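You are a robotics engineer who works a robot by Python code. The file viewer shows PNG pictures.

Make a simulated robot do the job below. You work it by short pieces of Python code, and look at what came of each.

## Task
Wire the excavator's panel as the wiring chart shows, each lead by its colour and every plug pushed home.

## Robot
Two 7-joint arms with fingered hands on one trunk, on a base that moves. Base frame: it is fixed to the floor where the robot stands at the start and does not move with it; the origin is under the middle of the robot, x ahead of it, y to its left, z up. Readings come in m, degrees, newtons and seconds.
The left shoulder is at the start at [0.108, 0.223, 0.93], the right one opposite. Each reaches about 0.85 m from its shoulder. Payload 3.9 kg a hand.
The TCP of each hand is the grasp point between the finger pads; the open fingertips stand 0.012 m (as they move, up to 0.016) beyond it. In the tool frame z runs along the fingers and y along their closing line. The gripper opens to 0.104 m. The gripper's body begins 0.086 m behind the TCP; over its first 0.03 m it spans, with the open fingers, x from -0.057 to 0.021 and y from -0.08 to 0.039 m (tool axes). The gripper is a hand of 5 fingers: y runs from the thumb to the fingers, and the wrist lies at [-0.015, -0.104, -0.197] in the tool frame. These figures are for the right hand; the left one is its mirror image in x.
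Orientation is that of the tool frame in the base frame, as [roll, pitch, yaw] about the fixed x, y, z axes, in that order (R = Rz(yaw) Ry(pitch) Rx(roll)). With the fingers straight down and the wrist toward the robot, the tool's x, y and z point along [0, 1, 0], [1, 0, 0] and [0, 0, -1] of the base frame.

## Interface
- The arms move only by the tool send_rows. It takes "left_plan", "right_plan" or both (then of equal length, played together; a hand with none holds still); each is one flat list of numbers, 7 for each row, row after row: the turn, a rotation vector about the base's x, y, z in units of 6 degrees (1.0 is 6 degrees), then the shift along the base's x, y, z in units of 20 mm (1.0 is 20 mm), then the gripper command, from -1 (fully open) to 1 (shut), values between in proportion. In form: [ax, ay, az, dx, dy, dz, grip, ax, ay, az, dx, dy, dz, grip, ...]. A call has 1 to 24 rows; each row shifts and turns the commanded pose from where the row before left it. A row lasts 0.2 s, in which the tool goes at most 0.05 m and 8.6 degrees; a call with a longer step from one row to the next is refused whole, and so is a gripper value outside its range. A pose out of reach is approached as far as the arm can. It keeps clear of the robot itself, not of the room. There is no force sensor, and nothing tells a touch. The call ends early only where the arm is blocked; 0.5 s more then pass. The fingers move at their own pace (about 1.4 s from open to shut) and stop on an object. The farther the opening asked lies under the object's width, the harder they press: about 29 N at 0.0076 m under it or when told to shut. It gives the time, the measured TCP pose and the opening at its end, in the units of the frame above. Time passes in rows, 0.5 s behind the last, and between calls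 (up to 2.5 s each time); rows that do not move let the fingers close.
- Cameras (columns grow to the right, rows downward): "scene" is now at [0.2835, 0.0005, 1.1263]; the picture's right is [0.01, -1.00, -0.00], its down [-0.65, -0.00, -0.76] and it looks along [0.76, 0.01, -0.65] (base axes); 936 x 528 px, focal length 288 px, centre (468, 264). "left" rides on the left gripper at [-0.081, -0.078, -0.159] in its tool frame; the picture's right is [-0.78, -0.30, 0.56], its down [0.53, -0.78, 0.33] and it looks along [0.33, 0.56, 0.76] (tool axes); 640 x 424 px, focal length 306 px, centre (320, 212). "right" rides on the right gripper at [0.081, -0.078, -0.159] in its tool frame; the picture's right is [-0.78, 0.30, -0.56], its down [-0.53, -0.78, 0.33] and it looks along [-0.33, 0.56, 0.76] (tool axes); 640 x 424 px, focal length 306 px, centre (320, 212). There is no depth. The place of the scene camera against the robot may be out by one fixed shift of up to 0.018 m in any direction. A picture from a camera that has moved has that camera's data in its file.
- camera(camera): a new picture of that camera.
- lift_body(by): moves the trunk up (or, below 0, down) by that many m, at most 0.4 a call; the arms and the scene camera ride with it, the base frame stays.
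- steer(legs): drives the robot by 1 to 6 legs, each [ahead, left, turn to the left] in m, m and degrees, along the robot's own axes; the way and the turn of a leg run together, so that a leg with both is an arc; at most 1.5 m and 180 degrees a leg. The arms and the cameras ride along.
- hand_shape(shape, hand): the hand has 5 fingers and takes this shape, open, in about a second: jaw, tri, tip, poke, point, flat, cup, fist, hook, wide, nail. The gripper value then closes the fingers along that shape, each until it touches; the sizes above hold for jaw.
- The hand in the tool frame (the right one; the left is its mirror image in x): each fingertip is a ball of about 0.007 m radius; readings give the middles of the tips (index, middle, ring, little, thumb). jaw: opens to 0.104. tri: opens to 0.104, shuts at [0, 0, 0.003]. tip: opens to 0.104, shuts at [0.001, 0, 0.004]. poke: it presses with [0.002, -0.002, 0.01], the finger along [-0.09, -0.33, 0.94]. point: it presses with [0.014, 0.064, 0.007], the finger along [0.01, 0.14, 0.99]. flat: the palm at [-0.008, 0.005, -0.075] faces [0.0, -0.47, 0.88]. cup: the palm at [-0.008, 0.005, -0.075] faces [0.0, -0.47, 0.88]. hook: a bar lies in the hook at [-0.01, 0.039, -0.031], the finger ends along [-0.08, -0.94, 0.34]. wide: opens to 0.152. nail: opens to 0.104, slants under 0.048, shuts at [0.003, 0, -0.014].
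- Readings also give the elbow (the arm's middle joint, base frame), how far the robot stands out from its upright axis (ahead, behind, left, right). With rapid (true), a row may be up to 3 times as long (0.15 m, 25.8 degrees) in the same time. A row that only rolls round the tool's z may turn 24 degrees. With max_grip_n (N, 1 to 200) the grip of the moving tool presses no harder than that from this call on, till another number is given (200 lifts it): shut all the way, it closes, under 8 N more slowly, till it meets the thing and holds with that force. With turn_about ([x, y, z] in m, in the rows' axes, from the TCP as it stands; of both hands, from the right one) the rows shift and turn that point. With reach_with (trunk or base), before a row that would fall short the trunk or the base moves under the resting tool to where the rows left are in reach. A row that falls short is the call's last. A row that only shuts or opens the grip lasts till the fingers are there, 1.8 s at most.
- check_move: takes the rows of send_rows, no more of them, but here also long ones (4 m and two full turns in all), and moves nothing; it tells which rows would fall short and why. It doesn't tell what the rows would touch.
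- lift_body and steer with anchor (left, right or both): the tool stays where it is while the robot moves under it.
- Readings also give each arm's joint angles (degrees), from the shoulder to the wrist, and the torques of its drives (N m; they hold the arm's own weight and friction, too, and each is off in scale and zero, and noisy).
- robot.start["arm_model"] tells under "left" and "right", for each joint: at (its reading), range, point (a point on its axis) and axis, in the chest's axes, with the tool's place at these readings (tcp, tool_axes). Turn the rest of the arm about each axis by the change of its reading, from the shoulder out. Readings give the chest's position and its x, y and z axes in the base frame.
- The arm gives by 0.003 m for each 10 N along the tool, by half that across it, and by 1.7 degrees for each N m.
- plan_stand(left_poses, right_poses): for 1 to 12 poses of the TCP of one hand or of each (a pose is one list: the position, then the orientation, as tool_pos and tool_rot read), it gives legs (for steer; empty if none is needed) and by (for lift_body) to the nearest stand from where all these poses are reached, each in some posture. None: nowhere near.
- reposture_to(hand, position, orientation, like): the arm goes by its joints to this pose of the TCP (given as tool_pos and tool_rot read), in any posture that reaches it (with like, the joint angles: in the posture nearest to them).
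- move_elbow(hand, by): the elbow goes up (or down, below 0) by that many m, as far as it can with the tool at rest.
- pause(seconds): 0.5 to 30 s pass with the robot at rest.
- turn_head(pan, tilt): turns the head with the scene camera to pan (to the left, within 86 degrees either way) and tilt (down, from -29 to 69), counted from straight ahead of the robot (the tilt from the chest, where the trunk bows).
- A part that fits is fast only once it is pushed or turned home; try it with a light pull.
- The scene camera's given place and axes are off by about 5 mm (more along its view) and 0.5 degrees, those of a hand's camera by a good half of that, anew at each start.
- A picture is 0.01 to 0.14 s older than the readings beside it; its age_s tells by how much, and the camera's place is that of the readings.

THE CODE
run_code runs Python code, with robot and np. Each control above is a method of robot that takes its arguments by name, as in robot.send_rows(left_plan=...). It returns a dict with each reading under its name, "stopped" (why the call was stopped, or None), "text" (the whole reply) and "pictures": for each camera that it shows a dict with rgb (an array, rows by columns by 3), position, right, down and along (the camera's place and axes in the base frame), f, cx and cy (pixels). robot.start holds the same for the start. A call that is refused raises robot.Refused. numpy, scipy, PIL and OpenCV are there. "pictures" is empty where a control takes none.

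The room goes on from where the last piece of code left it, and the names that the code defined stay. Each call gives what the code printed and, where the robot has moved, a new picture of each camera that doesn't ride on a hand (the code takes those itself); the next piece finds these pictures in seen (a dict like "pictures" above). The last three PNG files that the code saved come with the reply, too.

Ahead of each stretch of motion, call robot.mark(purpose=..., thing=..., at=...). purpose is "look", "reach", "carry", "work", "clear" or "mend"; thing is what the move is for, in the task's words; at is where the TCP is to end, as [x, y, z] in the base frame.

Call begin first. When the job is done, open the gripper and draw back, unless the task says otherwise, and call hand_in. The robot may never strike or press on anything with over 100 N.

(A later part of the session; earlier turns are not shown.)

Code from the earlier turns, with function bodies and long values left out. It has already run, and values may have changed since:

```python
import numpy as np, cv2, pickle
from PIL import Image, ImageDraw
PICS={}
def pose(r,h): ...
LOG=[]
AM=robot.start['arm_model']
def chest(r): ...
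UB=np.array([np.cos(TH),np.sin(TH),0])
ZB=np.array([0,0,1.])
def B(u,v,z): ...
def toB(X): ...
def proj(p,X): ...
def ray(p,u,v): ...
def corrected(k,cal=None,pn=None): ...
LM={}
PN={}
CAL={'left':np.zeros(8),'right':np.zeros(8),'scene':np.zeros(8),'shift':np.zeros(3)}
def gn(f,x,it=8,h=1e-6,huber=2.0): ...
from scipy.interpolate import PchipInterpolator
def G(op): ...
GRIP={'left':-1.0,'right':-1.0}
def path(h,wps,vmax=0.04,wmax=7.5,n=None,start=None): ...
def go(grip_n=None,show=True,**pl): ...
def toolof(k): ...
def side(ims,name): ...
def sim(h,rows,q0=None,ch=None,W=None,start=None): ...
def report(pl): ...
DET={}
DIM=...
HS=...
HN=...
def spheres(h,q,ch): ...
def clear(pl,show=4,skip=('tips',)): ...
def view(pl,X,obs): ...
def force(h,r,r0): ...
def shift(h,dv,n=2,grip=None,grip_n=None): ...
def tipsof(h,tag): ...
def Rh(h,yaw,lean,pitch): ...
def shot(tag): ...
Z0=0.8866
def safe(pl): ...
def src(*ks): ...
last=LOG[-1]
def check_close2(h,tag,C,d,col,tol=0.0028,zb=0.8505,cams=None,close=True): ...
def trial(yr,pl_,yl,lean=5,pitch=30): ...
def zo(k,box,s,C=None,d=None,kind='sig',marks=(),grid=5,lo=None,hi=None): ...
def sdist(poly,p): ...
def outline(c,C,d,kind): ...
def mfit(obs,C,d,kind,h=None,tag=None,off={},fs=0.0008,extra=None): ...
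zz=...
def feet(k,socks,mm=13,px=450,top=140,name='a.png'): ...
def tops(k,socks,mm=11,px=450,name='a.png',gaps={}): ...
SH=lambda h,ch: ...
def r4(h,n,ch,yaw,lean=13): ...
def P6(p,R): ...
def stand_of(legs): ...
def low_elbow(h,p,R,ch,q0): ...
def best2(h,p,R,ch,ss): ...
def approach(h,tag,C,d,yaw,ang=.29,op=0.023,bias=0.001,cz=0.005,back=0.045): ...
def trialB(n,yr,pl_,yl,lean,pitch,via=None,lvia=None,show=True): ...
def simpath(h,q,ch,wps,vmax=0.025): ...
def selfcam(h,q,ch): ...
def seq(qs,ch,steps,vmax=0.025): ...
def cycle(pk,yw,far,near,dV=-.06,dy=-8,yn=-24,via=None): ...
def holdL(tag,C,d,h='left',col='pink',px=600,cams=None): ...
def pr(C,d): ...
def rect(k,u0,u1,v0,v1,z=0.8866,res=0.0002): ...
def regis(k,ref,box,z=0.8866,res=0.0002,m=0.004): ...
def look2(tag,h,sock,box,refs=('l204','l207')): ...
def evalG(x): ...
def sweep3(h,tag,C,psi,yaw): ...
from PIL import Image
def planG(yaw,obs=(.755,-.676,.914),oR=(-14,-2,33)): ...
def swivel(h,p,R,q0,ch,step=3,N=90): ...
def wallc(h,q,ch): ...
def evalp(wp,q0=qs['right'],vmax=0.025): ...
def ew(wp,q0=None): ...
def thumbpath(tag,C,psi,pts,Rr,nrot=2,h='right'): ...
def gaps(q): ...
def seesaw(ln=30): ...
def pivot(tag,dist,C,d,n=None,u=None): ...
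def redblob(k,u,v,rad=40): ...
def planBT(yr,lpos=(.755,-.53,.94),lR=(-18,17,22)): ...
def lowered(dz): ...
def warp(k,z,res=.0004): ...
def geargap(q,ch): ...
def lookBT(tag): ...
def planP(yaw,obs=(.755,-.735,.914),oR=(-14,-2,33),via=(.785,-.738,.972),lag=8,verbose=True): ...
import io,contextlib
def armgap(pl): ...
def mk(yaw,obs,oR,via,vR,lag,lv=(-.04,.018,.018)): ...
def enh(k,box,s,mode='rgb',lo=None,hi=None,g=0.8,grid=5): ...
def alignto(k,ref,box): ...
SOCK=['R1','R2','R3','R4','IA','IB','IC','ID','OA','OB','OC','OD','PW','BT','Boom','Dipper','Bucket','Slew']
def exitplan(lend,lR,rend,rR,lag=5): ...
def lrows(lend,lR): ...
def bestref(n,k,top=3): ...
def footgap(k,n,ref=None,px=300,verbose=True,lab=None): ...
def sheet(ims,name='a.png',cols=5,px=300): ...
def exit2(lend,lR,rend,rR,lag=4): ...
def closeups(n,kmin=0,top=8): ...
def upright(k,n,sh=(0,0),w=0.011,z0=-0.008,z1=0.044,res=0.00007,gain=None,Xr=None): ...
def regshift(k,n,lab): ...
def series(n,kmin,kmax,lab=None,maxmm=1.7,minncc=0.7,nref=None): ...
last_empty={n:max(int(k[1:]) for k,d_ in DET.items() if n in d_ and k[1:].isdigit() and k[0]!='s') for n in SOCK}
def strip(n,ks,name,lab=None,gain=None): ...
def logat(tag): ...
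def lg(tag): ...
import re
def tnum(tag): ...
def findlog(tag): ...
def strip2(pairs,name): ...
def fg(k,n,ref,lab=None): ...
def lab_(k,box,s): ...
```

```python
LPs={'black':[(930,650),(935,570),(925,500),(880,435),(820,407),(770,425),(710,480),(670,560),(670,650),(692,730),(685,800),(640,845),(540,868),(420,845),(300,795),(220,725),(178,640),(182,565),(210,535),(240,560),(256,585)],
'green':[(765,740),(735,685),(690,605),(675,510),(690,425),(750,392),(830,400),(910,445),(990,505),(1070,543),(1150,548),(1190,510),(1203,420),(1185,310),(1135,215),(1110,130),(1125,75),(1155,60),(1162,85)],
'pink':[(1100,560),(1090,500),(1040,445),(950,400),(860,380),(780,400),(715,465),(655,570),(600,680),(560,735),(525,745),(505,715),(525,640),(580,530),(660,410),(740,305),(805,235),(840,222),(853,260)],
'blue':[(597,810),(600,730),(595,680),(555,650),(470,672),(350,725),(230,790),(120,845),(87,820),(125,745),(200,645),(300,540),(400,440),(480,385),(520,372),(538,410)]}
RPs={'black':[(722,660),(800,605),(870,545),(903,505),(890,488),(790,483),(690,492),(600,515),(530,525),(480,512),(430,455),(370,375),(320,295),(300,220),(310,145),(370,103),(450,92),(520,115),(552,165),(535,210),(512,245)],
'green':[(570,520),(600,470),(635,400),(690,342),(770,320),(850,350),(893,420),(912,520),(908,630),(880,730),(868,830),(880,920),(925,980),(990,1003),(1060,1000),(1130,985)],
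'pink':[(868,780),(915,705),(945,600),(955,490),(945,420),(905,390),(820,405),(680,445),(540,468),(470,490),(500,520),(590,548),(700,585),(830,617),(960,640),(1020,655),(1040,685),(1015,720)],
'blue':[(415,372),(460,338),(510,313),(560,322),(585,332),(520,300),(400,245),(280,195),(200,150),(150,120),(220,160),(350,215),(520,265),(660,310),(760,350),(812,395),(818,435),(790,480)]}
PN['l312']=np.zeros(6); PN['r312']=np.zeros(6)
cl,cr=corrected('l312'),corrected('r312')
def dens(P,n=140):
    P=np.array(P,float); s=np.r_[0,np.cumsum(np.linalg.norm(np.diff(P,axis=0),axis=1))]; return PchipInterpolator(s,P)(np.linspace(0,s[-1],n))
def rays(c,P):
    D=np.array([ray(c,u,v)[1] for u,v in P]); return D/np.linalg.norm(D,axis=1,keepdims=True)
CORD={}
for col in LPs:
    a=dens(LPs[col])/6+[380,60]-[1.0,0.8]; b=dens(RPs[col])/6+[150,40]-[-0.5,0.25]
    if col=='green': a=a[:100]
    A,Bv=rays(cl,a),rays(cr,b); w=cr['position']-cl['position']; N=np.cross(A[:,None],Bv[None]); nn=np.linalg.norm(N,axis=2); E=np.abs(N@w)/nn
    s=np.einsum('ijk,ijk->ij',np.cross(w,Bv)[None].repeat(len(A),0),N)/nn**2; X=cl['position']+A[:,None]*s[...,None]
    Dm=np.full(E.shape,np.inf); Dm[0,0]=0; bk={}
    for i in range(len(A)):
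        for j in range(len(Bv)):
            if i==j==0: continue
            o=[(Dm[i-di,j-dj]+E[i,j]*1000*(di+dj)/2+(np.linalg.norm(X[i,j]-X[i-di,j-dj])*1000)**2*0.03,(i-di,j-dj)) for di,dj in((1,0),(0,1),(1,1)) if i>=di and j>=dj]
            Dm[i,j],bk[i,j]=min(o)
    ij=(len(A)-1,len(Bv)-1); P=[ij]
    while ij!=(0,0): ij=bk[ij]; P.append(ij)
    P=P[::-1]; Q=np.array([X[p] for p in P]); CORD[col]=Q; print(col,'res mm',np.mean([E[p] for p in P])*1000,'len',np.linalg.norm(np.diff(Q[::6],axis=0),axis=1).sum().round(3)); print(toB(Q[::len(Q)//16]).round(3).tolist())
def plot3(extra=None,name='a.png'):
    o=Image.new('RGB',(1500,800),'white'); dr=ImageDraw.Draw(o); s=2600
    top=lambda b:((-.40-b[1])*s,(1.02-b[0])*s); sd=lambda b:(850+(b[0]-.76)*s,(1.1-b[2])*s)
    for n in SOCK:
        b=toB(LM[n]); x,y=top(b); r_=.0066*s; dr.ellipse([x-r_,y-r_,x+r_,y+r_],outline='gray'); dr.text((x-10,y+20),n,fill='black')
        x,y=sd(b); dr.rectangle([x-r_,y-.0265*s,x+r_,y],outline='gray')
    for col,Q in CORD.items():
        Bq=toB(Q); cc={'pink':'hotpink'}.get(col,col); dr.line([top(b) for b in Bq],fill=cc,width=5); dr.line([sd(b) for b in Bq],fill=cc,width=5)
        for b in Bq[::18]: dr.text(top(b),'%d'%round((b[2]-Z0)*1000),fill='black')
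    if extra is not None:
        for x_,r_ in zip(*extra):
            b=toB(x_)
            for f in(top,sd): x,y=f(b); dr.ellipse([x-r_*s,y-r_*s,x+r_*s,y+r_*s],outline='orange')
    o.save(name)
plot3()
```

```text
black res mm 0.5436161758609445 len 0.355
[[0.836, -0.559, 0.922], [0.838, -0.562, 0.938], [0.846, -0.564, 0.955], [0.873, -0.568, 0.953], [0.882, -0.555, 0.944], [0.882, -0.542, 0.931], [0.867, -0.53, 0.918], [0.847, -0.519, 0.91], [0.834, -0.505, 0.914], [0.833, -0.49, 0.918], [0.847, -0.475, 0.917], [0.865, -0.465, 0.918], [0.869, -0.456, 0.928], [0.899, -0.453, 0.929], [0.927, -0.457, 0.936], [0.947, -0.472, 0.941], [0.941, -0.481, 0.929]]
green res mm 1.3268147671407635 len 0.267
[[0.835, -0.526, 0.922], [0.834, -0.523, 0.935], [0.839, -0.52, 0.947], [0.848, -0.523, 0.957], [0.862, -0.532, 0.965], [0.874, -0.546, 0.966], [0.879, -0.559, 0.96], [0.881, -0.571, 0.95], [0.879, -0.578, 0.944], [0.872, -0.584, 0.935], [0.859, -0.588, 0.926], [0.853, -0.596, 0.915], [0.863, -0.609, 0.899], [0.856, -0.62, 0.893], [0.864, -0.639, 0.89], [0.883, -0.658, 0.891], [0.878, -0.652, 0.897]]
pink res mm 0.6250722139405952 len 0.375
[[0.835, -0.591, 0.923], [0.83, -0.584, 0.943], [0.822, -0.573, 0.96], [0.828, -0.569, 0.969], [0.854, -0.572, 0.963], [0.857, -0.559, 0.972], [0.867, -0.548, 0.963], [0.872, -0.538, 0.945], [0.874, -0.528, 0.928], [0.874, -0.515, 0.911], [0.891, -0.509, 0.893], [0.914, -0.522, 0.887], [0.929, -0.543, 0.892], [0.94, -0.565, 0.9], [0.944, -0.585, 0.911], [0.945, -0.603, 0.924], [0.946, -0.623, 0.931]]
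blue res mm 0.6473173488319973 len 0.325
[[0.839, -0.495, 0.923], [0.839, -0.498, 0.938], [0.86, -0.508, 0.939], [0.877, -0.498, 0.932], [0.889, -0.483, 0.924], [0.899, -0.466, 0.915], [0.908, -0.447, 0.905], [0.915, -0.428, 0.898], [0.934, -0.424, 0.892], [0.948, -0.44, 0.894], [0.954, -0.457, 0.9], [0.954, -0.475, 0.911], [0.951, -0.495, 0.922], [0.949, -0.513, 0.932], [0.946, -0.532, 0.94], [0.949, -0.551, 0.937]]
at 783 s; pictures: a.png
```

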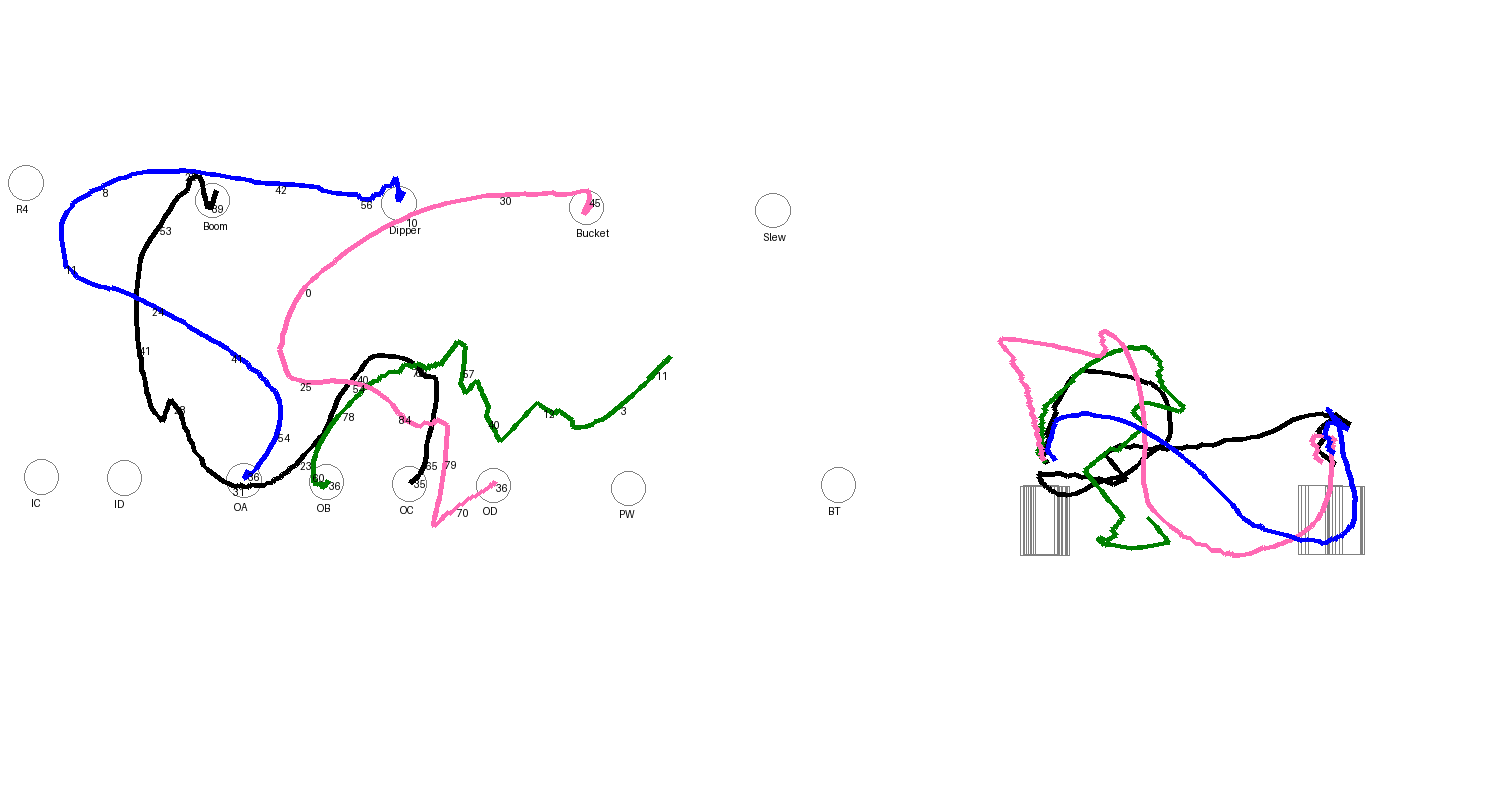

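```python
def fg2(k,n,ref,lab=None):
    buf=io.StringIO()
    try:
        with contextlib.redirect_stdout(buf): footgap(k,n,ref=ref,lab=lab)
        t=buf.getvalue(); sh=[float(x) for x in re.search(r'shift \[(.*?)\]',t).group(1).split()]
        return float(re.search(r'gap mm (\S+)',t).group(1)),float(re.search(r'ncc (\S+)',t).group(1)),max(map(abs,sh))
    except Exception as e: return None,0,9
for n in ['R1','R2','R3','R4','Boom','Dipper']:
    e=last_empty[n]
    for cam in 'lr':
        refs=[cam+str(i) for i in range(e,e-3,-1) if n in DET.get(cam+str(i),{})]
        if not refs: continue
        ref=refs[0]; ks=[k for k in series(n,e+1,320,maxmm=1.6) if k[0]==cam]
        ks=ks[:9]+ks[9::max(1,len(ks)//14)]
        print(n,ref,[(k,g) for k in ks for g,c_,s_ in [fg2(k,n,ref)] if c_>0.72 and s_<2.5])
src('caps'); print(HS)
```

```text
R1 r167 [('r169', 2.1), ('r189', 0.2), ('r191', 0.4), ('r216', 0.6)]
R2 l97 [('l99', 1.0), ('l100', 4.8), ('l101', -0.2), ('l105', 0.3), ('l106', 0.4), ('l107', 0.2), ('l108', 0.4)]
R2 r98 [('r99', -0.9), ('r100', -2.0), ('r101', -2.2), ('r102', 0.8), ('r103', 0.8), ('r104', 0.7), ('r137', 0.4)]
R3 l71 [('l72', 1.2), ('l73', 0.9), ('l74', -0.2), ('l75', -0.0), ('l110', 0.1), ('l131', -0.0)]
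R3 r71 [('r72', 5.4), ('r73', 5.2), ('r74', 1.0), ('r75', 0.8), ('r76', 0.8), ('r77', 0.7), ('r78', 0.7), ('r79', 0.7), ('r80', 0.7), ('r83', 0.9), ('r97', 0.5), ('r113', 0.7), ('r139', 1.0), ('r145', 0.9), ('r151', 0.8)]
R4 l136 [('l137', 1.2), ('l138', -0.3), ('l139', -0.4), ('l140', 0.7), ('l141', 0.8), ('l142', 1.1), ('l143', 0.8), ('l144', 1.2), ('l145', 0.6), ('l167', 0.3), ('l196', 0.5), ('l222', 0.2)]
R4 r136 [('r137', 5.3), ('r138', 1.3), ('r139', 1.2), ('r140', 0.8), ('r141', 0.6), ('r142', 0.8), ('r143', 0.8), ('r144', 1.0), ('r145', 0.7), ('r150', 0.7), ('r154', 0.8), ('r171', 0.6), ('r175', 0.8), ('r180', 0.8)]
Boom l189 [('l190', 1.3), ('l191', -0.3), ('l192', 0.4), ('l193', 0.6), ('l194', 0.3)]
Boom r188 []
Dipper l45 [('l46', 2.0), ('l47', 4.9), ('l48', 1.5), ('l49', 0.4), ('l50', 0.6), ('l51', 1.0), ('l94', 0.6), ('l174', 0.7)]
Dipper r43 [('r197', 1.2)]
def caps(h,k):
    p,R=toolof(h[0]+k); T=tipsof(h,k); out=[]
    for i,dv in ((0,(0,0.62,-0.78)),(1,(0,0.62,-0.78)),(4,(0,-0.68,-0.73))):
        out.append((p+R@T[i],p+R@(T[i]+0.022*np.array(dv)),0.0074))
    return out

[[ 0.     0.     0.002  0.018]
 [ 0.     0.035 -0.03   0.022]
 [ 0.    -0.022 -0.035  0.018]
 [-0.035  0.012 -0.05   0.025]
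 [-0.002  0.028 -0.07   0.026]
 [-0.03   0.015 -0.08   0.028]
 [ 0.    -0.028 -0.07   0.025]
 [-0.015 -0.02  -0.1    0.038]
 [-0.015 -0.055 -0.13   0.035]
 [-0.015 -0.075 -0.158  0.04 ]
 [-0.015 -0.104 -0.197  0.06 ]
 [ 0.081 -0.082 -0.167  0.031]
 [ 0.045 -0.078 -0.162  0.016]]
at 783 s; pictures: none, as the robot has not moved
```

```python
for l in LOG:
    if 0.009<l['right_opening']<0.026 and l['right_shape']=='tri': T_=l
print(sorted({(round(l['right_opening'],3),tuple(np.round(np.array(l['right_fingertips'])[[0,1,4]].ravel()*1000).astype(int).tolist())) for l in LOG if 0.012<l['right_opening']<0.026 and l['right_shape']=='tri'})[::3])
ch=chest(last); pr0,Rr0=pose(last,'right')
allc=np.vstack(list(CORD.values()))
def fingers(p,R,op):
    y=op/2+0.007; pts=[]
    for x in (0.008,-0.009):
        for a,b,r_ in (((x,y,.004),(x,y*.8+.016,-.018),.0075),((x,y*.8+.016,-.018),(x,y*.5+.030,-.042),.009),((x,y*.5+.030,-.042),(x,.026,-.08),.011)):
            pts+=[(np.array(a)+(np.array(b)-a)*t,r_) for t in(0,.33,.66)]
    for a,b,r_ in (((0,-y,.003),(0,-y*.8-.016,-.018),.008),((0,-y*.8-.016,-.018),(0,-y*.5-.024,-.05),.011),((0,-y*.5-.024,-.05),(0,-.028,-.075),.02)):
        pts+=[(np.array(a)+(np.array(b)-a)*t,r_) for t in(0,.33,.66)]
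    pts+=[(np.array([-.025,-.006,-.06]),.009),(np.array([-.036,-.007,-.066]),.009),(np.array([-.025,.018,-.05]),.011),(np.array([-.038,.015,-.058]),.011)]
    return np.array([p+R@x for x,_ in pts]),np.array([r_ for _,r_ in pts])
def cordgap(p,R,op):
    X,rr=fingers(p,R,op); return {c_:round(float((np.linalg.norm(X[:,None]-Q[None],axis=2)-rr[:,None]).min()-.0016)*1000) for c_,Q in CORD.items()}
Mt=np.array([-0.0005,0.013,0.004])
def notch(n,R,front,above,Mt=Mt):
    f=R[:,1]-ZB*R[2,1]; f/=np.linalg.norm(f)
    return LM[n]+ZB*(DIM['pow']['lb']+above)-f*front-R@Mt
for yaw in(0,8):
  for pitch in(40,48,55):
    R=Rh('right',yaw,0,pitch); p=notch('OC',R,.005,.007); o=sim('right',path('right',[(p,R,G(.012))])); X,rr=spheres('right',o[-1][0],ch); Xb=toB(X)
    print(yaw,pitch,toB(p).round(3),o[-1][0].round(),o[-1][1].round(3),min(gaps(x[0])[0][0] for x in o),cordgap(p,R,.012),'low',{HN[i]:round(Xb[i,2]-rr[i],3) for i in(2,6,8,10,11)})
for yaw in(0,15,30):
  for lean,pitch in((0,0),(0,-6),(8,0),(-8,0)):
    R=Rh('right',yaw,lean,pitch); p=LM['Dipper']+ZB*(.001+.0265+.008)-R@np.array([0,.0005,.003])
    o=sim('right',path('right',[(B(.80,-.57,1.02),Rh('right',5,0,25),G(.02)),(p+ZB*.06,R,G(.02)),(p,R,G(.02))])); lo_,hi_=np.array(AM['right']['range']).T
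    print(yaw,lean,pitch,o[-1][0].round(),o[-1][1].round(3),'wall',min(gaps(x[0])[0][0] for x in o),'err',max(x[3] for x in o).round(4),cordgap(p-ZB*.005,R,.02))
```

```text
[(0.012, (9, 13, 4, -9, 14, 4, 0, -15, 3)), (0.013, (9, 12, 4, -9, 11, 3, -1, -16, 4)), (0.015, (9, 18, 5, -10, 13, 4, -1, -16, 3)), (0.021, (8, 18, 4, -9, 18, 4, 0, -19, 3)), (0.022, (8, 18, 4, -9, 19, 4, 1, -20, 4)), (0.023, (8, 18, 4, -9, 18, 3, 0, -18, 3)), (0.023, (9, 19, 4, -10, 19, 4, 0, -19, 3)), (0.024, (8, 21, 6, -10, 17, 3, 0, -16, 2)), (0.025, (9, 19, 3, -9, 18, 3, 0, -17, 2)), (0.025, (10, 19, 4, -8, 19, 3, 0, -19, 4)), (0.026, (9, 20, 4, -8, 20, 4, 0, -21, 2))]
0 40 [ 0.816 -0.557  0.915] [ 16.  32. -26. 115.   4. -39.  32.] [ 0.334 -0.664  0.91 ] 0.045 {'black': 1, 'green': 15, 'pink': -11, 'blue': 40} low {'thumb': np.float64(0.911), 'thenar': np.float64(0.927), 'cuff': np.float64(0.945), 'wrist': np.float64(0.94), 'cam': np.float64(0.96)}
0 48 [ 0.817 -0.557  0.913] [ 10.  28. -22. 113.  -4. -27.  33.] [ 0.314 -0.639  0.892] 0.048 {'black': 1, 'green': 15, 'pink': -5, 'blue': 42} low {'thumb': np.float64(0.903), 'thenar': np.float64(0.915), 'cuff': np.float64(0.925), 'wrist': np.float64(0.909), 'cam': np.float64(0.934)}
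0 55 [ 0.818 -0.557  0.912] [  6.  23. -18. 110. -10. -16.  33.] [ 0.301 -0.609  0.877] 0.05 {'black': 1, 'green': 15, 'pink': 1, 'blue': 43} low {'thumb': np.float64(0.897), 'thenar': np.float64(0.905), 'cuff': np.float64(0.907), 'wrist': np.float64(0.88), 'cam': np.float64(0.91)}
8 40 [ 0.816 -0.56   0.915] [ 20.  40. -29. 112.  17. -31.  27.] [ 0.332 -0.7    0.938] 0.042 {'black': 0, 'green': 16, 'pink': -11, 'blue': 42} low {'thumb': np.float64(0.911), 'thenar': np.float64(0.927), 'cuff': np.float64(0.945), 'wrist': np.float64(0.94), 'cam': np.float64(0.96)}
8 48 [ 0.817 -0.559  0.913] [ 14.  37. -26. 110.   9. -19.  29.] [ 0.314 -0.682  0.92 ] 0.044 {'black': 0, 'green': 16, 'pink': -7, 'blue': 44} low {'thumb': np.float64(0.903), 'thenar': np.float64(0.915), 'cuff': np.float64(0.925), 'wrist': np.float64(0.909), 'cam': np.float64(0.934)}
8 55 [ 0.818 -0.559  0.912] [ 10.  33. -22. 107.   3.  -9.  30.] [ 0.304 -0.659  0.904] 0.047 {'black': 0, 'green': 16, 'pink': -1, 'blue': 45} low {'thumb': np.float64(0.897), 'thenar': np.float64(0.905), 'cuff': np.float64(0.907), 'wrist': np.float64(0.88), 'cam': np.float64(0.91)}
0 0 0 [ 64.  17. -44.  66.  38. -72.  16.] [ 0.55  -0.633  1.043] wall 0.029 err 0.0 {'black': 15, 'green': 9, 'pink': 14, 'blue': 8}
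0 0 -6 [ 68.  14. -45.  58.  41. -76.  13.] [ 0.566 -0.619  1.062] wall 0.03 err 0.0 {'black': 19, 'green': 15, 'pink': 13, 'blue': 8}
0 8 0 [ 63.  18. -41.  64.  45. -70.  14.] [ 0.546 -0.638  1.04 ] wall 0.029 err 0.0 {'black': 14, 'green': 9, 'pink': 13, 'blue': 7}
0 -8 0 [ 65.  15. -48.  67.  32. -75.  17.] [ 0.555 -0.626  1.045] wall 0.029 err 0.0 {'black': 16, 'green': 10, 'pink': 14, 'blue': 7}
15 0 0 [ 66.  18. -44.  61.  51. -69.  -4.] [ 0.551 -0.639  1.052] wall 0.029 err 0.0 {'black': 15, 'green': 10, 'pink': 14, 'blue': 8}
15 0 -6 [ 70.  14. -46.  53.  52. -73.  -6.] [ 0.568 -0.623  1.071] wall 0.03 err 0.0 {'black': 21, 'green': 16, 'pink': 15, 'blue': 8}
15 8 0 [ 66.  17. -41.  55.  58. -69.  -7.] [ 0.554 -0.638  1.056] wall 0.029 err 0.0 {'black': 18, 'green': 13, 'pink': 14, 'blue': 8}
15 -8 0 [ 66.  18. -48.  66.  44. -70.  -0.] [ 0.55  -0.639  1.05 ] wall 0.029 err 0.0 {'black': 14, 'green': 8, 'pink': 14, 'blue': 7}
30 0 0 [ 69.  17. -44.  53.  63. -69. -25.] [ 0.559 -0.636  1.066] wall 0.031 err 0.0 {'black': 19, 'green': 15, 'pink': 12, 'blue': 7}
30 0 -6 [ 73.  13. -46.  45.  62. -73. -26.] [ 0.576 -0.619  1.086] wall 0.031 err 0.0 {'black': 25, 'green': 18, 'pink': 13, 'blue': 8}
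30 8 0 [ 71.  14. -41.  42.  69. -72. -30.] [ 0.57  -0.625  1.079] wall 0.031 err 0.0 {'black': 24, 'green': 16, 'pink': 12, 'blue': 8}
30 -8 0 [ 67.  19. -47.  61.  56. -67. -20.] [ 0.551 -0.644  1.058] wall 0.031 err 0.0 {'black': 15, 'green': 10, 'pink': 12, 'blue': 5}
at 783 s; pictures: none, as the robot has not moved
```

```python
Q=CORD['pink'][:70]
def ovc(k,box,s):
    im=lab_(k,box,s); dr=ImageDraw.Draw(im); c=corrected(k)
    for col,Q in CORD.items():
        for q in proj(c,Q[::4]): x,y=(q-box[:2])*s; dr.ellipse([x-2,y-2,x+2,y+2],fill={'pink':'white','black':'cyan','green':'yellow','blue':'red'}[col])
    return im
side([ovc('l311',(200,280,380,424),4.5),ovc('r297',(0,100,180,330),3.5)],'a.png')
```

```text
at 783 s; pictures: a.png
```

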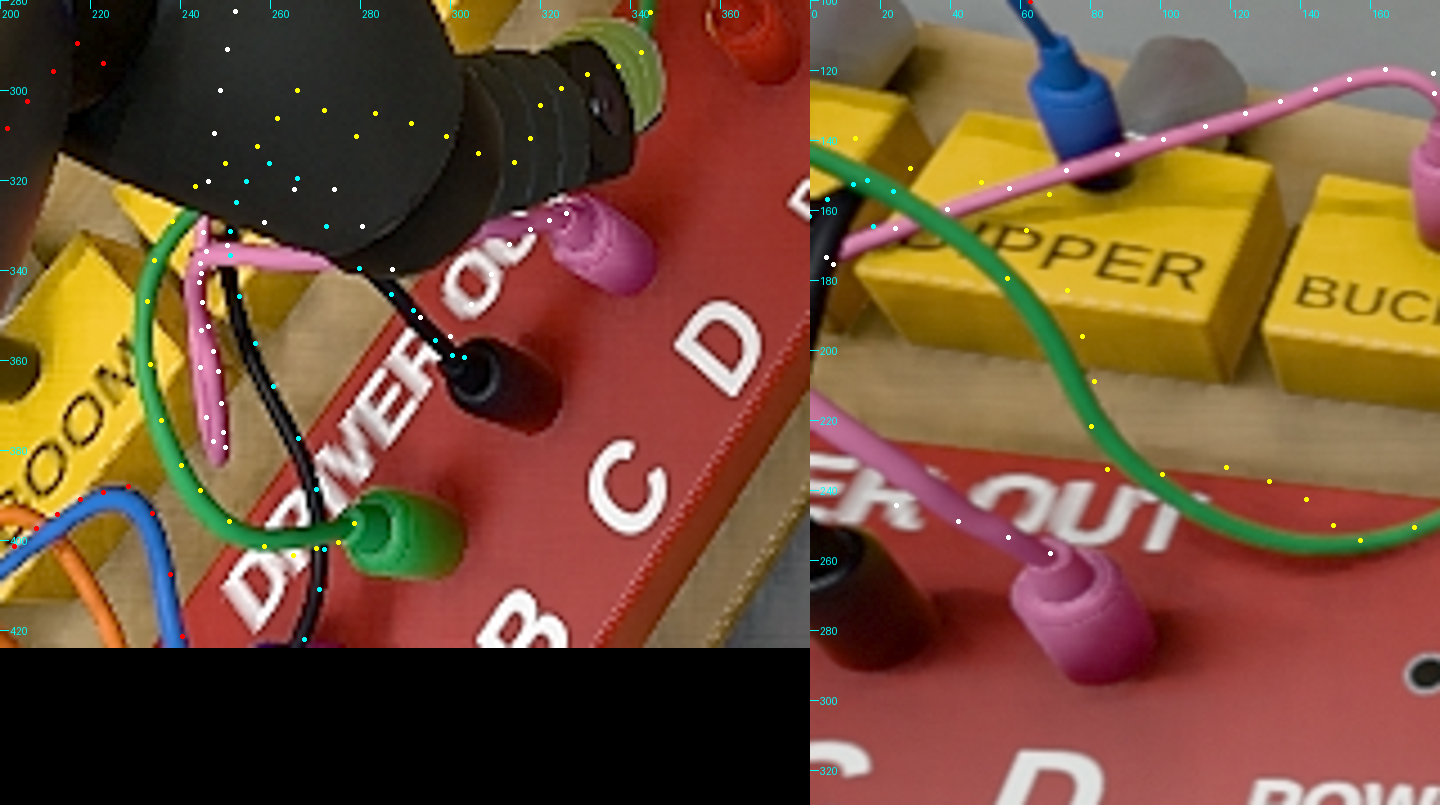

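```python
Rn=Rh('right',3,0,44); Mt=np.array([0,0.0135,0.004])
pn=notch('OC',Rn,.013,.0105,Mt)
rr=path('right',[(B(.745,-.578,.932),Rh('right',4,-2,39),G(.013),0.022),(pn-UB*.022+ZB*.003,Rn,G(.013),0.02),(pn,Rn,G(.013),0.01)])
rr[:,6]=np.minimum(G(.013),np.maximum(rr[:,6],np.linspace(-.6,3,len(rr))))
pl=dict(right=rr); report(pl); clear(pl,7); print(rr[:,6].round(2),'wall',min(gaps(x[0])[0][0] for x in sim('right',rr))); view(pl,LM['OC']+ZB*.015,'left')
if safe(pl):
    robot.mark(purpose='reach',thing='shoulder of the black plug in driver OUT C',at=pn.round(4).tolist())
    r=go(grip_n=200,**pl); shot('313'); print(r['right_fingertips'])
    for k in('r313','l313'):
        for n in('OC','OB'): footgap(k,n,lab=(-0.036,-0.014))
    Cs=LM['OC']+ZB*DIM['pow']['lb']/2
    zz('313',Cs,-ZB,'pow',[LM['OC']],cams='lr',mm=40,px=700,X=LM['OC']+ZB*0.025)
    Image.fromarray(PICS['r313']['rgb']).resize((1280,848),Image.BICUBIC).save('b.png')
```

```text
right 9 q [ 13.  34. -24. 115.   5. -31.  32.] elbow end [ 0.32 -0.67  0.91] minV -0.744 minZ 0.912 wrist [ 0.6  -0.58  0.99] err 0.0 margin 9.0
[(0.001, 'r:pOC', 8, 'tips'), (0.013, 'r:pOD', 8, 'tips'), (0.014, 'r:pOB', 8, 'tips'), (0.033, 'r:wallR', 0, 'elbow'), (0.042, 'r:pOA', 8, 'tips'), (0.043, 'r:pPW', 8, 'little'), (0.06, 'r:panel', 8, 'thenar')]
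[-0.6  -0.15  0.32  0.75  0.75  0.75  0.75  0.75  0.75] wall 0.042
left cam sees at [534. 181.] dist 0.428 elev 46.0 az -40 [(0.012, 'r:fing'), (0.023, 'r:mcp'), (0.03, 'r:thumb')]
head [(0.003, 'l:cam'), (0.011, 'r:fing'), (0.018, 'r:mcp')]
safe
t 787.6 stopped None base [0.3949, -0.1463, 2.2] chest [0.3783, -0.1477, 1.1818]
  right [0.9373, -0.2911, 0.9161] [136.3, 0.1, 110.4] open 0.0144 q [12.8, 34.7, -24.4, 115.0, 4.1, -30.8, 32.5] elbow [0.5038, -0.5437, 0.9153]
[[0.0096, 0.0134, 0.0037], [-0.0092, 0.014, 0.003], [-0.0249, -0.0062, -0.0548], [-0.0369, -0.0079, -0.0622], [-0.0005, -0.0141, 0.0033]]
OC r313 ref l164 ncc 0.97 shift [ 2.375 -1.625] gap mm 1.0 mm/px 0.8
OB r313 ref r195 ncc 0.99 shift [ 2.75 -1.5 ] gap mm 0.3 mm/px 0.8
OC l313 ref l121 ncc 0.67 shift [1.    0.875] gap mm 1.5 mm/px 2.1
OB l313 ref l172 ncc 0.99 shift [1.125 0.75 ] gap mm 0.7 mm/px 2.1
at 788 s; pictures: scene, a.png, b.png
```

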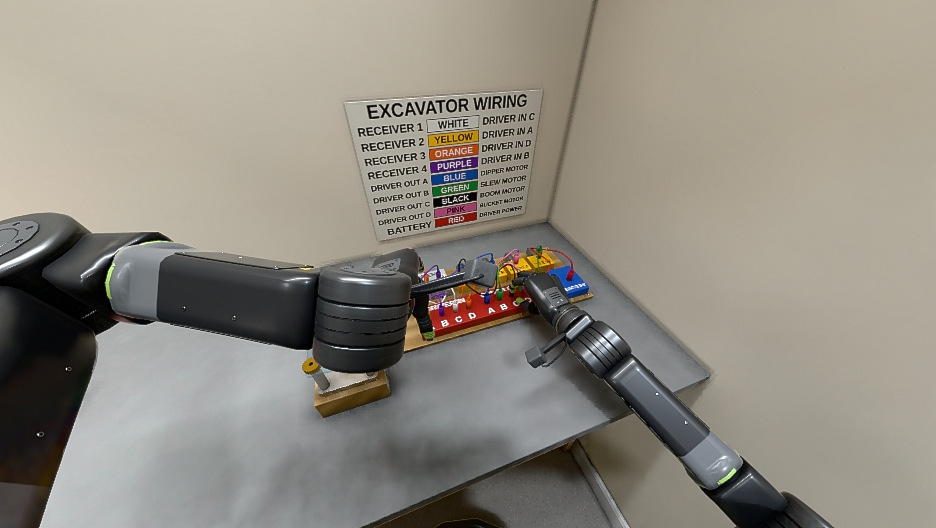

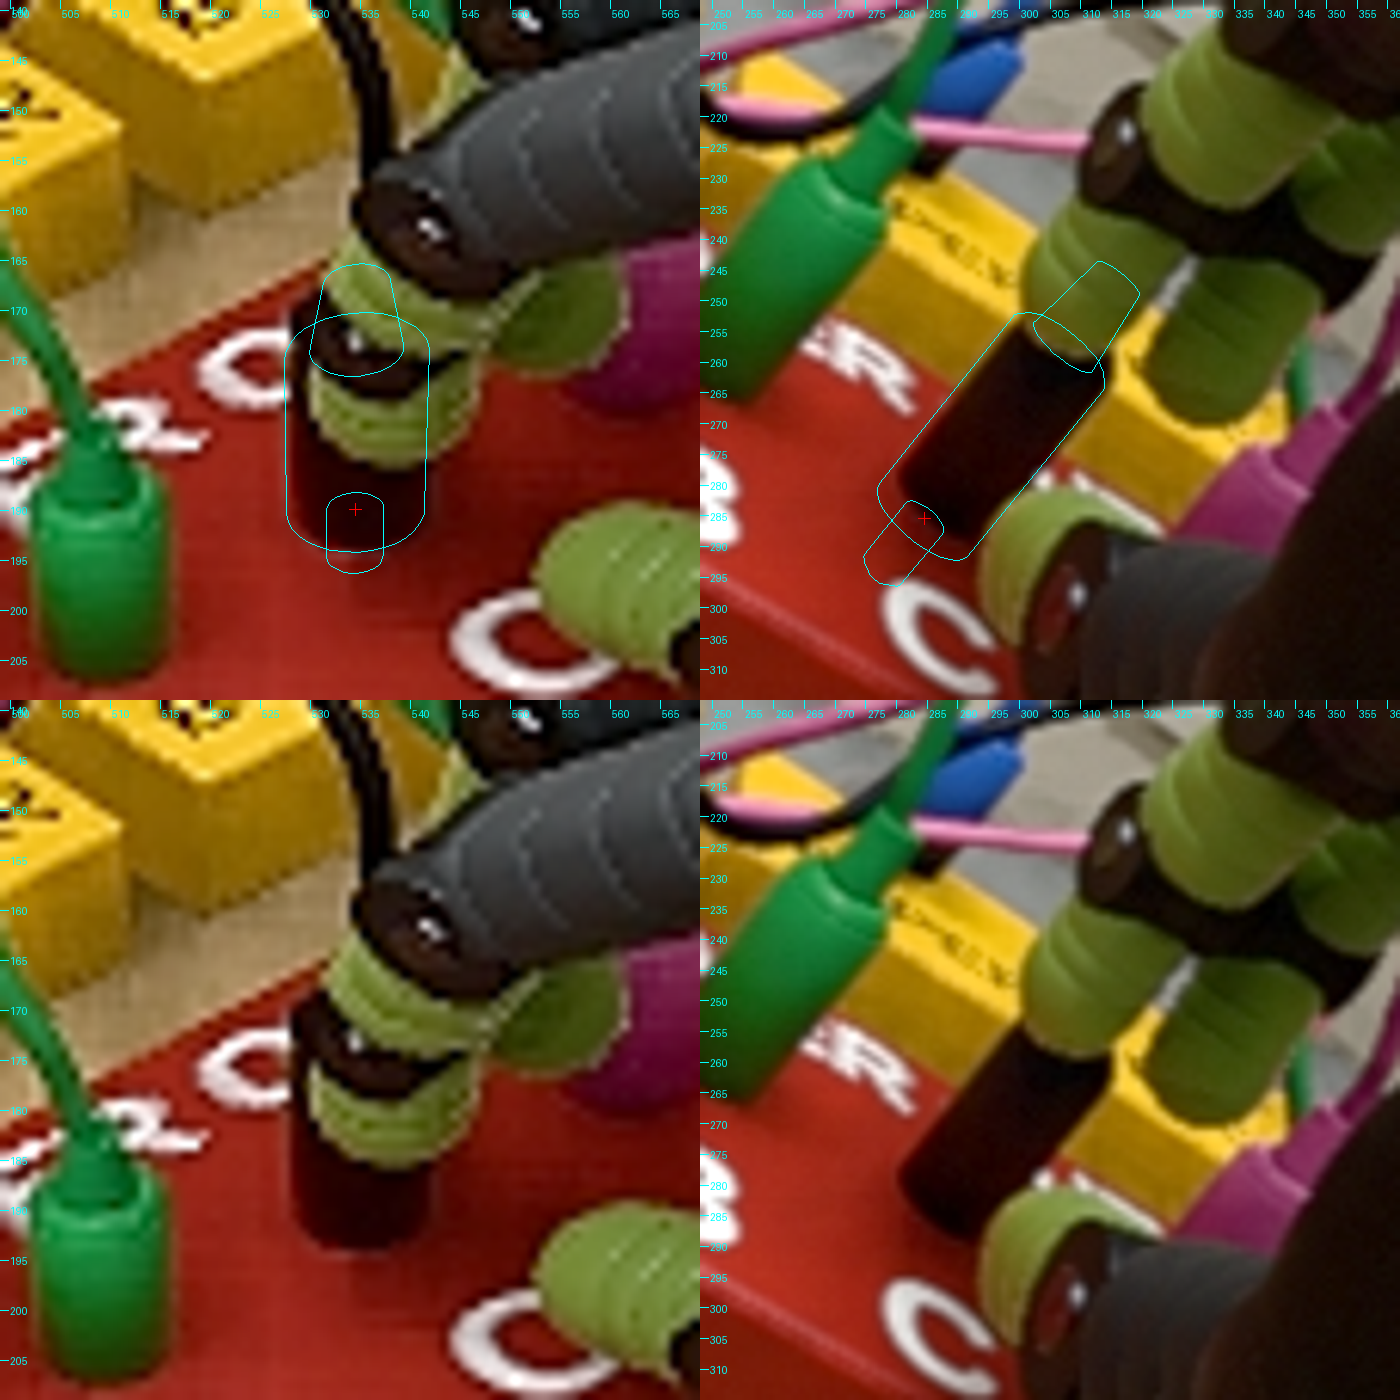

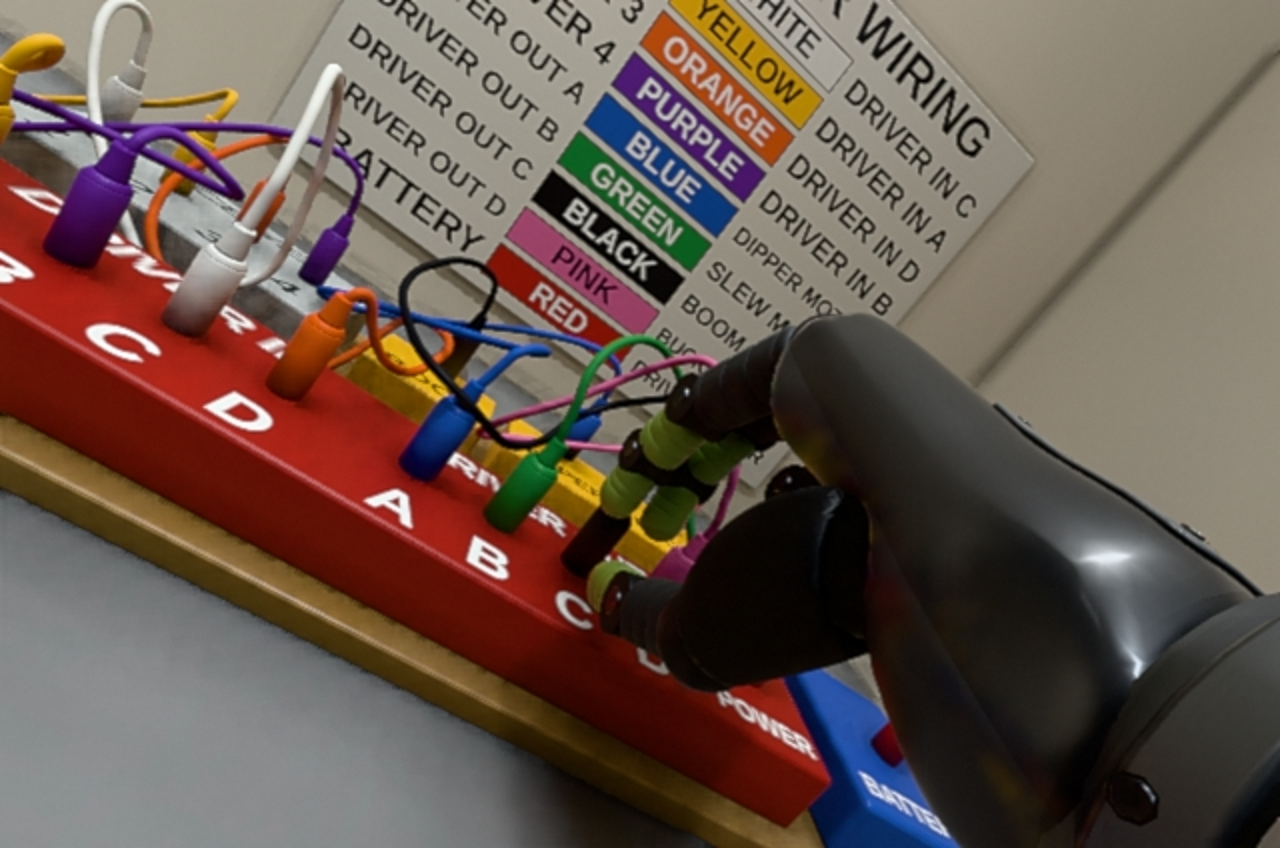

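```python
def lablocal(k,ns,verbose=True):
    PN[k]=np.zeros(6); X=[];uv=[]
    for n in ns:
        buf=io.StringIO()
        with contextlib.redirect_stdout(buf): footgap(k,n,lab=(-0.036,-0.014) if n[0] in 'IO' and len(n)==2 else None)
        t=buf.getvalue()
        if not t: continue
        sh=np.array([float(x) for x in re.search(r'shift \[(.*?)\]',t).group(1).split()]); nc=float(re.search(r'ncc (\S+)',t).group(1))
        if nc>0.85 and np.abs(sh).max()<5.5: P=LM[n]-UB*0.022; X.append(P); uv.append(proj(corrected(k),P)+sh)
        if verbose: print('  ',n,nc,sh,re.search(r'gap mm (\S+)',t).group(1))
    X=np.array(X); uv=np.array(uv)
    f=lambda x:np.r_[((proj(corrected(k,CAL,x),X)-uv)/0.2).ravel(),x[:3]/0.001,x[3:]/np.radians(0.12)]
    x,res,J=gn(f,np.zeros(6),6,huber=1.5); PN[k]=x; print(k,len(X),'pn',toB(x[:3]*1000).round(1),np.degrees(x[3:]).round(2),'res',np.abs(proj(corrected(k),X)-uv).max().round(2))
lablocal('r313',['IC','ID','OA','OB','OC']); lablocal('l313',['IA','IC','ID','OA','OB'])
t,R=toolof('r313'); TW=t+tipsof('right','313')[[0,1,4]]@R.T; top=LM['OC']+ZB*.0265
print('tips - shoulder centre',((toB(TW)-toB(top))*1000).round(1))
def tipov(k,TW,box,s):
    im=enh(k,box,s); dr=ImageDraw.Draw(im); c=corrected(k)
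    for X in TW:
        x,y=(proj(c,X)-box[:2])*s; r_=.007*c['f']/((X-c['position'])@c['along'])*s; dr.ellipse([x-r_,y-r_,x+r_,y+r_],outline=(0,255,255))
    return im
side([tipov('l313',TW,(515,150,580,215),10),tipov('r313',TW,(270,225,355,310),7.6)],'a.png')
```

```text
IC 0.99 [ 5.375 -0.375] 0.1
   ID 0.99 [ 4.375 -0.75 ] -0.1
   OA 0.99 [ 3.75 -1.  ] 0.6
   OB 0.99 [ 2.75 -1.5 ] 0.3
   OC 0.97 [ 2.375 -1.625] 1.0
r313 5 pn [-1.5  1.2 -0.7] [0.02 0.07 0.  ] res 0.29
   IA 0.99 [0.375 0.375] 0.6
   IC 0.98 [0.625 0.5  ] 0.8
   ID 0.99 [0.625 0.5  ] 0.4
   OA 0.99 [0.75  0.375] 1.0
   OB 0.99 [1.    0.375] 0.6
l313 5 pn [ 0.7  0.  -0.3] [ 0.01 -0.04  0.06] res 0.11
tips - shoulder centre [[-15.4   9.7   9.4]
 [-14.5  -9.   10.4]
 [-35.   -1.4  -9.2]]
at 788 s; pictures: a.png
```

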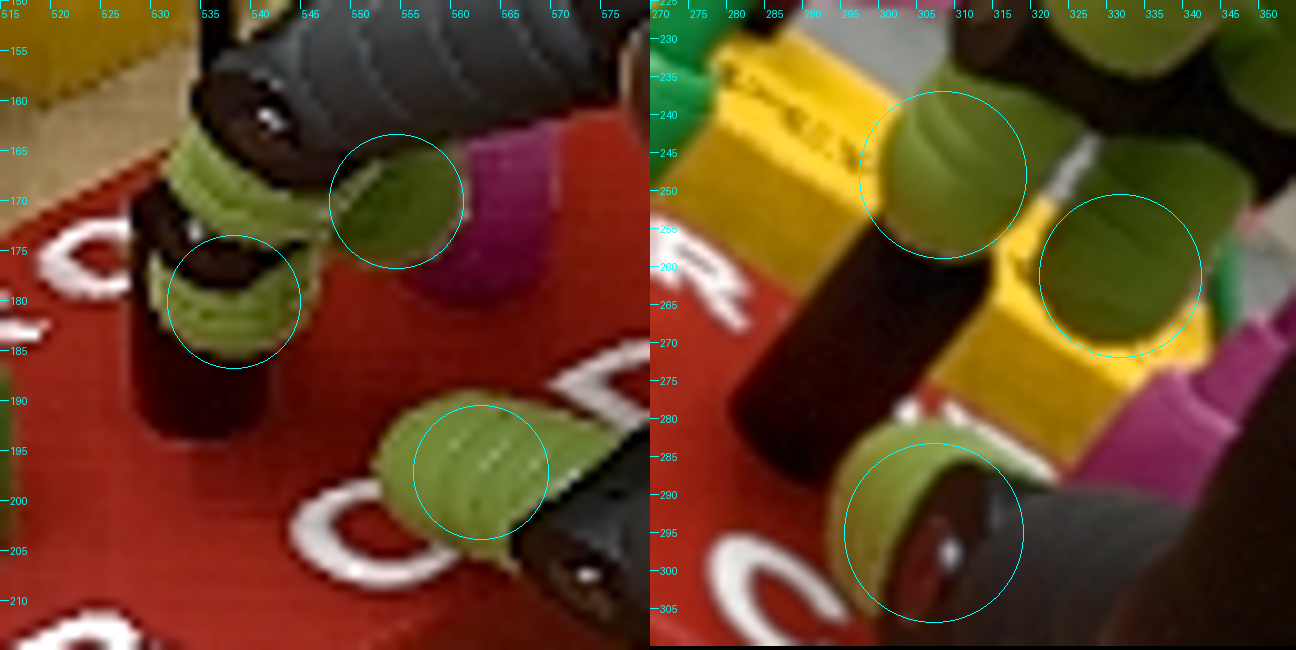

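```python
p,R=pose(last,'right')
rows=np.zeros((8,7)); rows[:,6]=GRIP['right']
st=[B(.0055,0,0),B(.005,-.0002,-.0002),B(.002,0,-.0018),B(.0002,0,-.003),B(0,0,-.0035),B(0,0,-.0035),B(0,0,-.003),B(0,0,-.002)]
rows[:,3:6]=np.array(st)/0.02; rows[0,:3]=UB*1.5/6; rows[1,:3]=UB*1.3/6
pl=dict(right=rows); report(pl)
if safe(pl):
    robot.mark(purpose='work',thing='black plug home in driver OUT C',at=(p+B(.0127,0,-.005)).round(4).tolist())
    r0=last; r=go(**pl); print((toB(pose(r,'right')[0])-toB(p))*1000,force('right',r,r0),np.array(r['right_fingertips'])[[0,1,4]].tolist())
    shot('314'); lablocal('r314',['IC','ID','OA','OB','OC']); lablocal('l314',['IA','IC','ID','OA','OB'],False)
    t,R=toolof('r314'); TW=t+tipsof('right','314')[[0,1,4]]@R.T; print('tips - shoulder centre',((toB(TW)-toB(top))*1000).round(1))
    side([tipov('l314',TW,(505,140,570,205),10),tipov('r314',TW,(270,225,355,310),7.6)],'a.png')
    print([fg(k,'OC','r199',(-0.036,-0.015)) for k in('r313','r314')])
```

```text
right 8 q [ 13.  33. -25. 110.   5. -27.  33.] elbow end [ 0.32 -0.66  0.91] minV -0.67 minZ 0.91 wrist [ 0.61 -0.59  0.97] err 0.0 margin 30.0
safe
t 792.6 stopped None base [0.3948, -0.1463, 2.2] chest [0.3752, -0.1485, 1.1824]
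  right [0.9485, -0.289, 0.9108] [134.4, -2.6, 110.4] open 0.0154 q [13.1, 32.7, -23.9, 111.0, 4.4, -26.2, 33.1] elbow [0.5035, -0.5372, 0.9107]
[11.3155 -1.3454 -5.3   ] (array([-6.1, -3.5, 14.8]), array([-6.51, -1.12, -5.17, -5.49,  0.73, -2.45, -0.06])) [[0.0088, 0.0137, 0.0039], [-0.0083, 0.0184, 0.005], [-0.0005, -0.0141, 0.0033]]
   IC 0.99 [ 0.625 -0.625] 0.3
   ID 0.99 [ 0.625 -0.625] 0.1
   OA 0.99 [ 0.875 -0.5  ] 0.8
   OB 0.99 [ 0.25  -1.125] 0.3
   OC 0.91 [ 0.125 -1.125] 1.6
r314 5 pn [-0.5  0.3 -0.2] [ 0.03  0.03 -0.11] res 0.4
l314 5 pn [ 0.9 -0.9 -0.6] [-0.05 -0.06  0.05] res 0.2
tips - shoulder centre [[ -4.    8.6   6.2]
 [  0.9  -8.4   8. ]
 [-23.4  -0.9 -13.7]]
[(1.2, 0.94), (1.8, 0.87)]
at 793 s; pictures: scene, a.png
```

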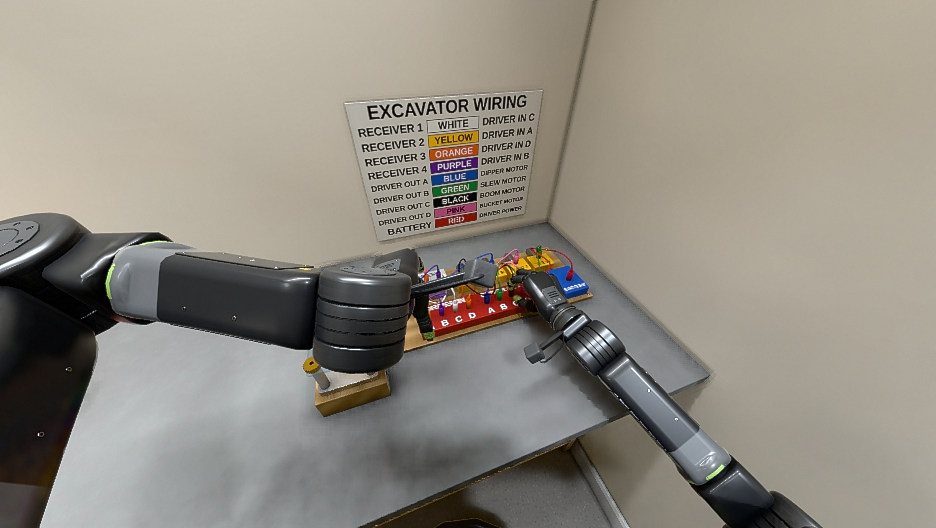

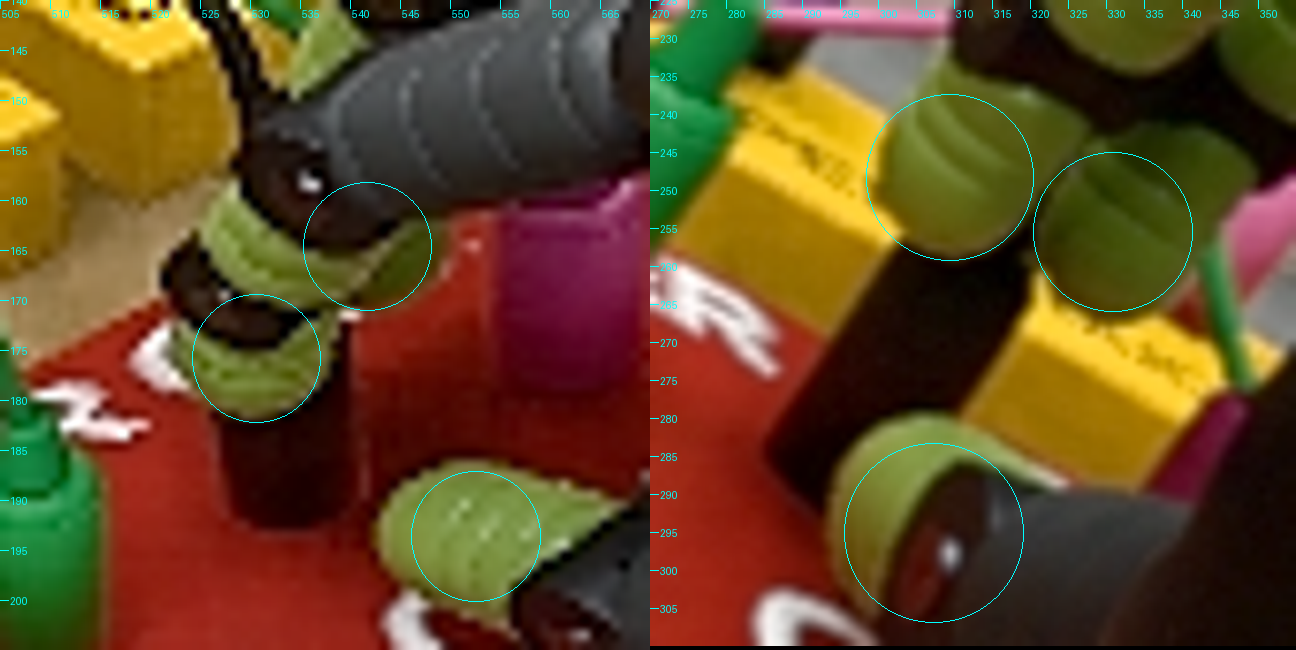

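```python
p,R=pose(last,'right')
robot.mark(purpose='work',thing='black plug home in driver OUT C',at=(p+B(-.002,0,-.001)).round(4).tolist())
r=shift('right',B(-.0038,0,-.003),n=3); print(force('right',r,r0))
shot('315'); lablocal('r315',['IC','ID','OA','OB','OC'],False); lablocal('l315',['IA','IC','ID','OA','OB'],False)
t,R=toolof('r315'); TW=t+tipsof('right','315')[[0,1,4]]@R.T; print('tips - shoulder centre',((toB(TW)-toB(top))*1000).round(1))
side([upright(k,'OC',gain=140) for k in('r313','r314','r315','l312','l314','l315')],'a.png')
print([fg(k,'OC','r199',(-0.036,-0.015)) for k in('r313','r314','r315')])
```

```text
t 794.7 stopped None base [0.3949, -0.1463, 2.2] chest [0.3752, -0.148, 1.1824]
 moved mm [-3.6  1.   1.2] asked [-3.8 -0.  -3. ] F (array([7.9, 0.4, 5.4]), array([-4.87,  1.09, -2.02, -1.91,  0.35, -1.42, -0.05])) open 0.0141 [[0.0088, 0.0137, 0.0039], [-0.0085, 0.0153, 0.0055], [-0.0005, -0.0141, 0.0033]]
(array([ 1.9, -3.1, 20.1]), array([-11.38,  -0.03,  -7.19,  -7.4 ,   1.08,  -3.87,  -0.11]))
r315 5 pn [-0.3 -0.2  1. ] [ 0.08 -0.01 -0.08] res 0.15
l315 5 pn [ 0.6 -0.7 -0.5] [-0.08 -0.05  0.06] res 0.83
tips - shoulder centre [[ -6.3   7.8   6.7]
 [ -3.1  -9.3   5.9]
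 [-25.4  -1.6 -13.4]]
[(1.2, 0.94), (1.8, 0.87), (0.2, 0.87)]
at 796 s; pictures: scene, a.png
```

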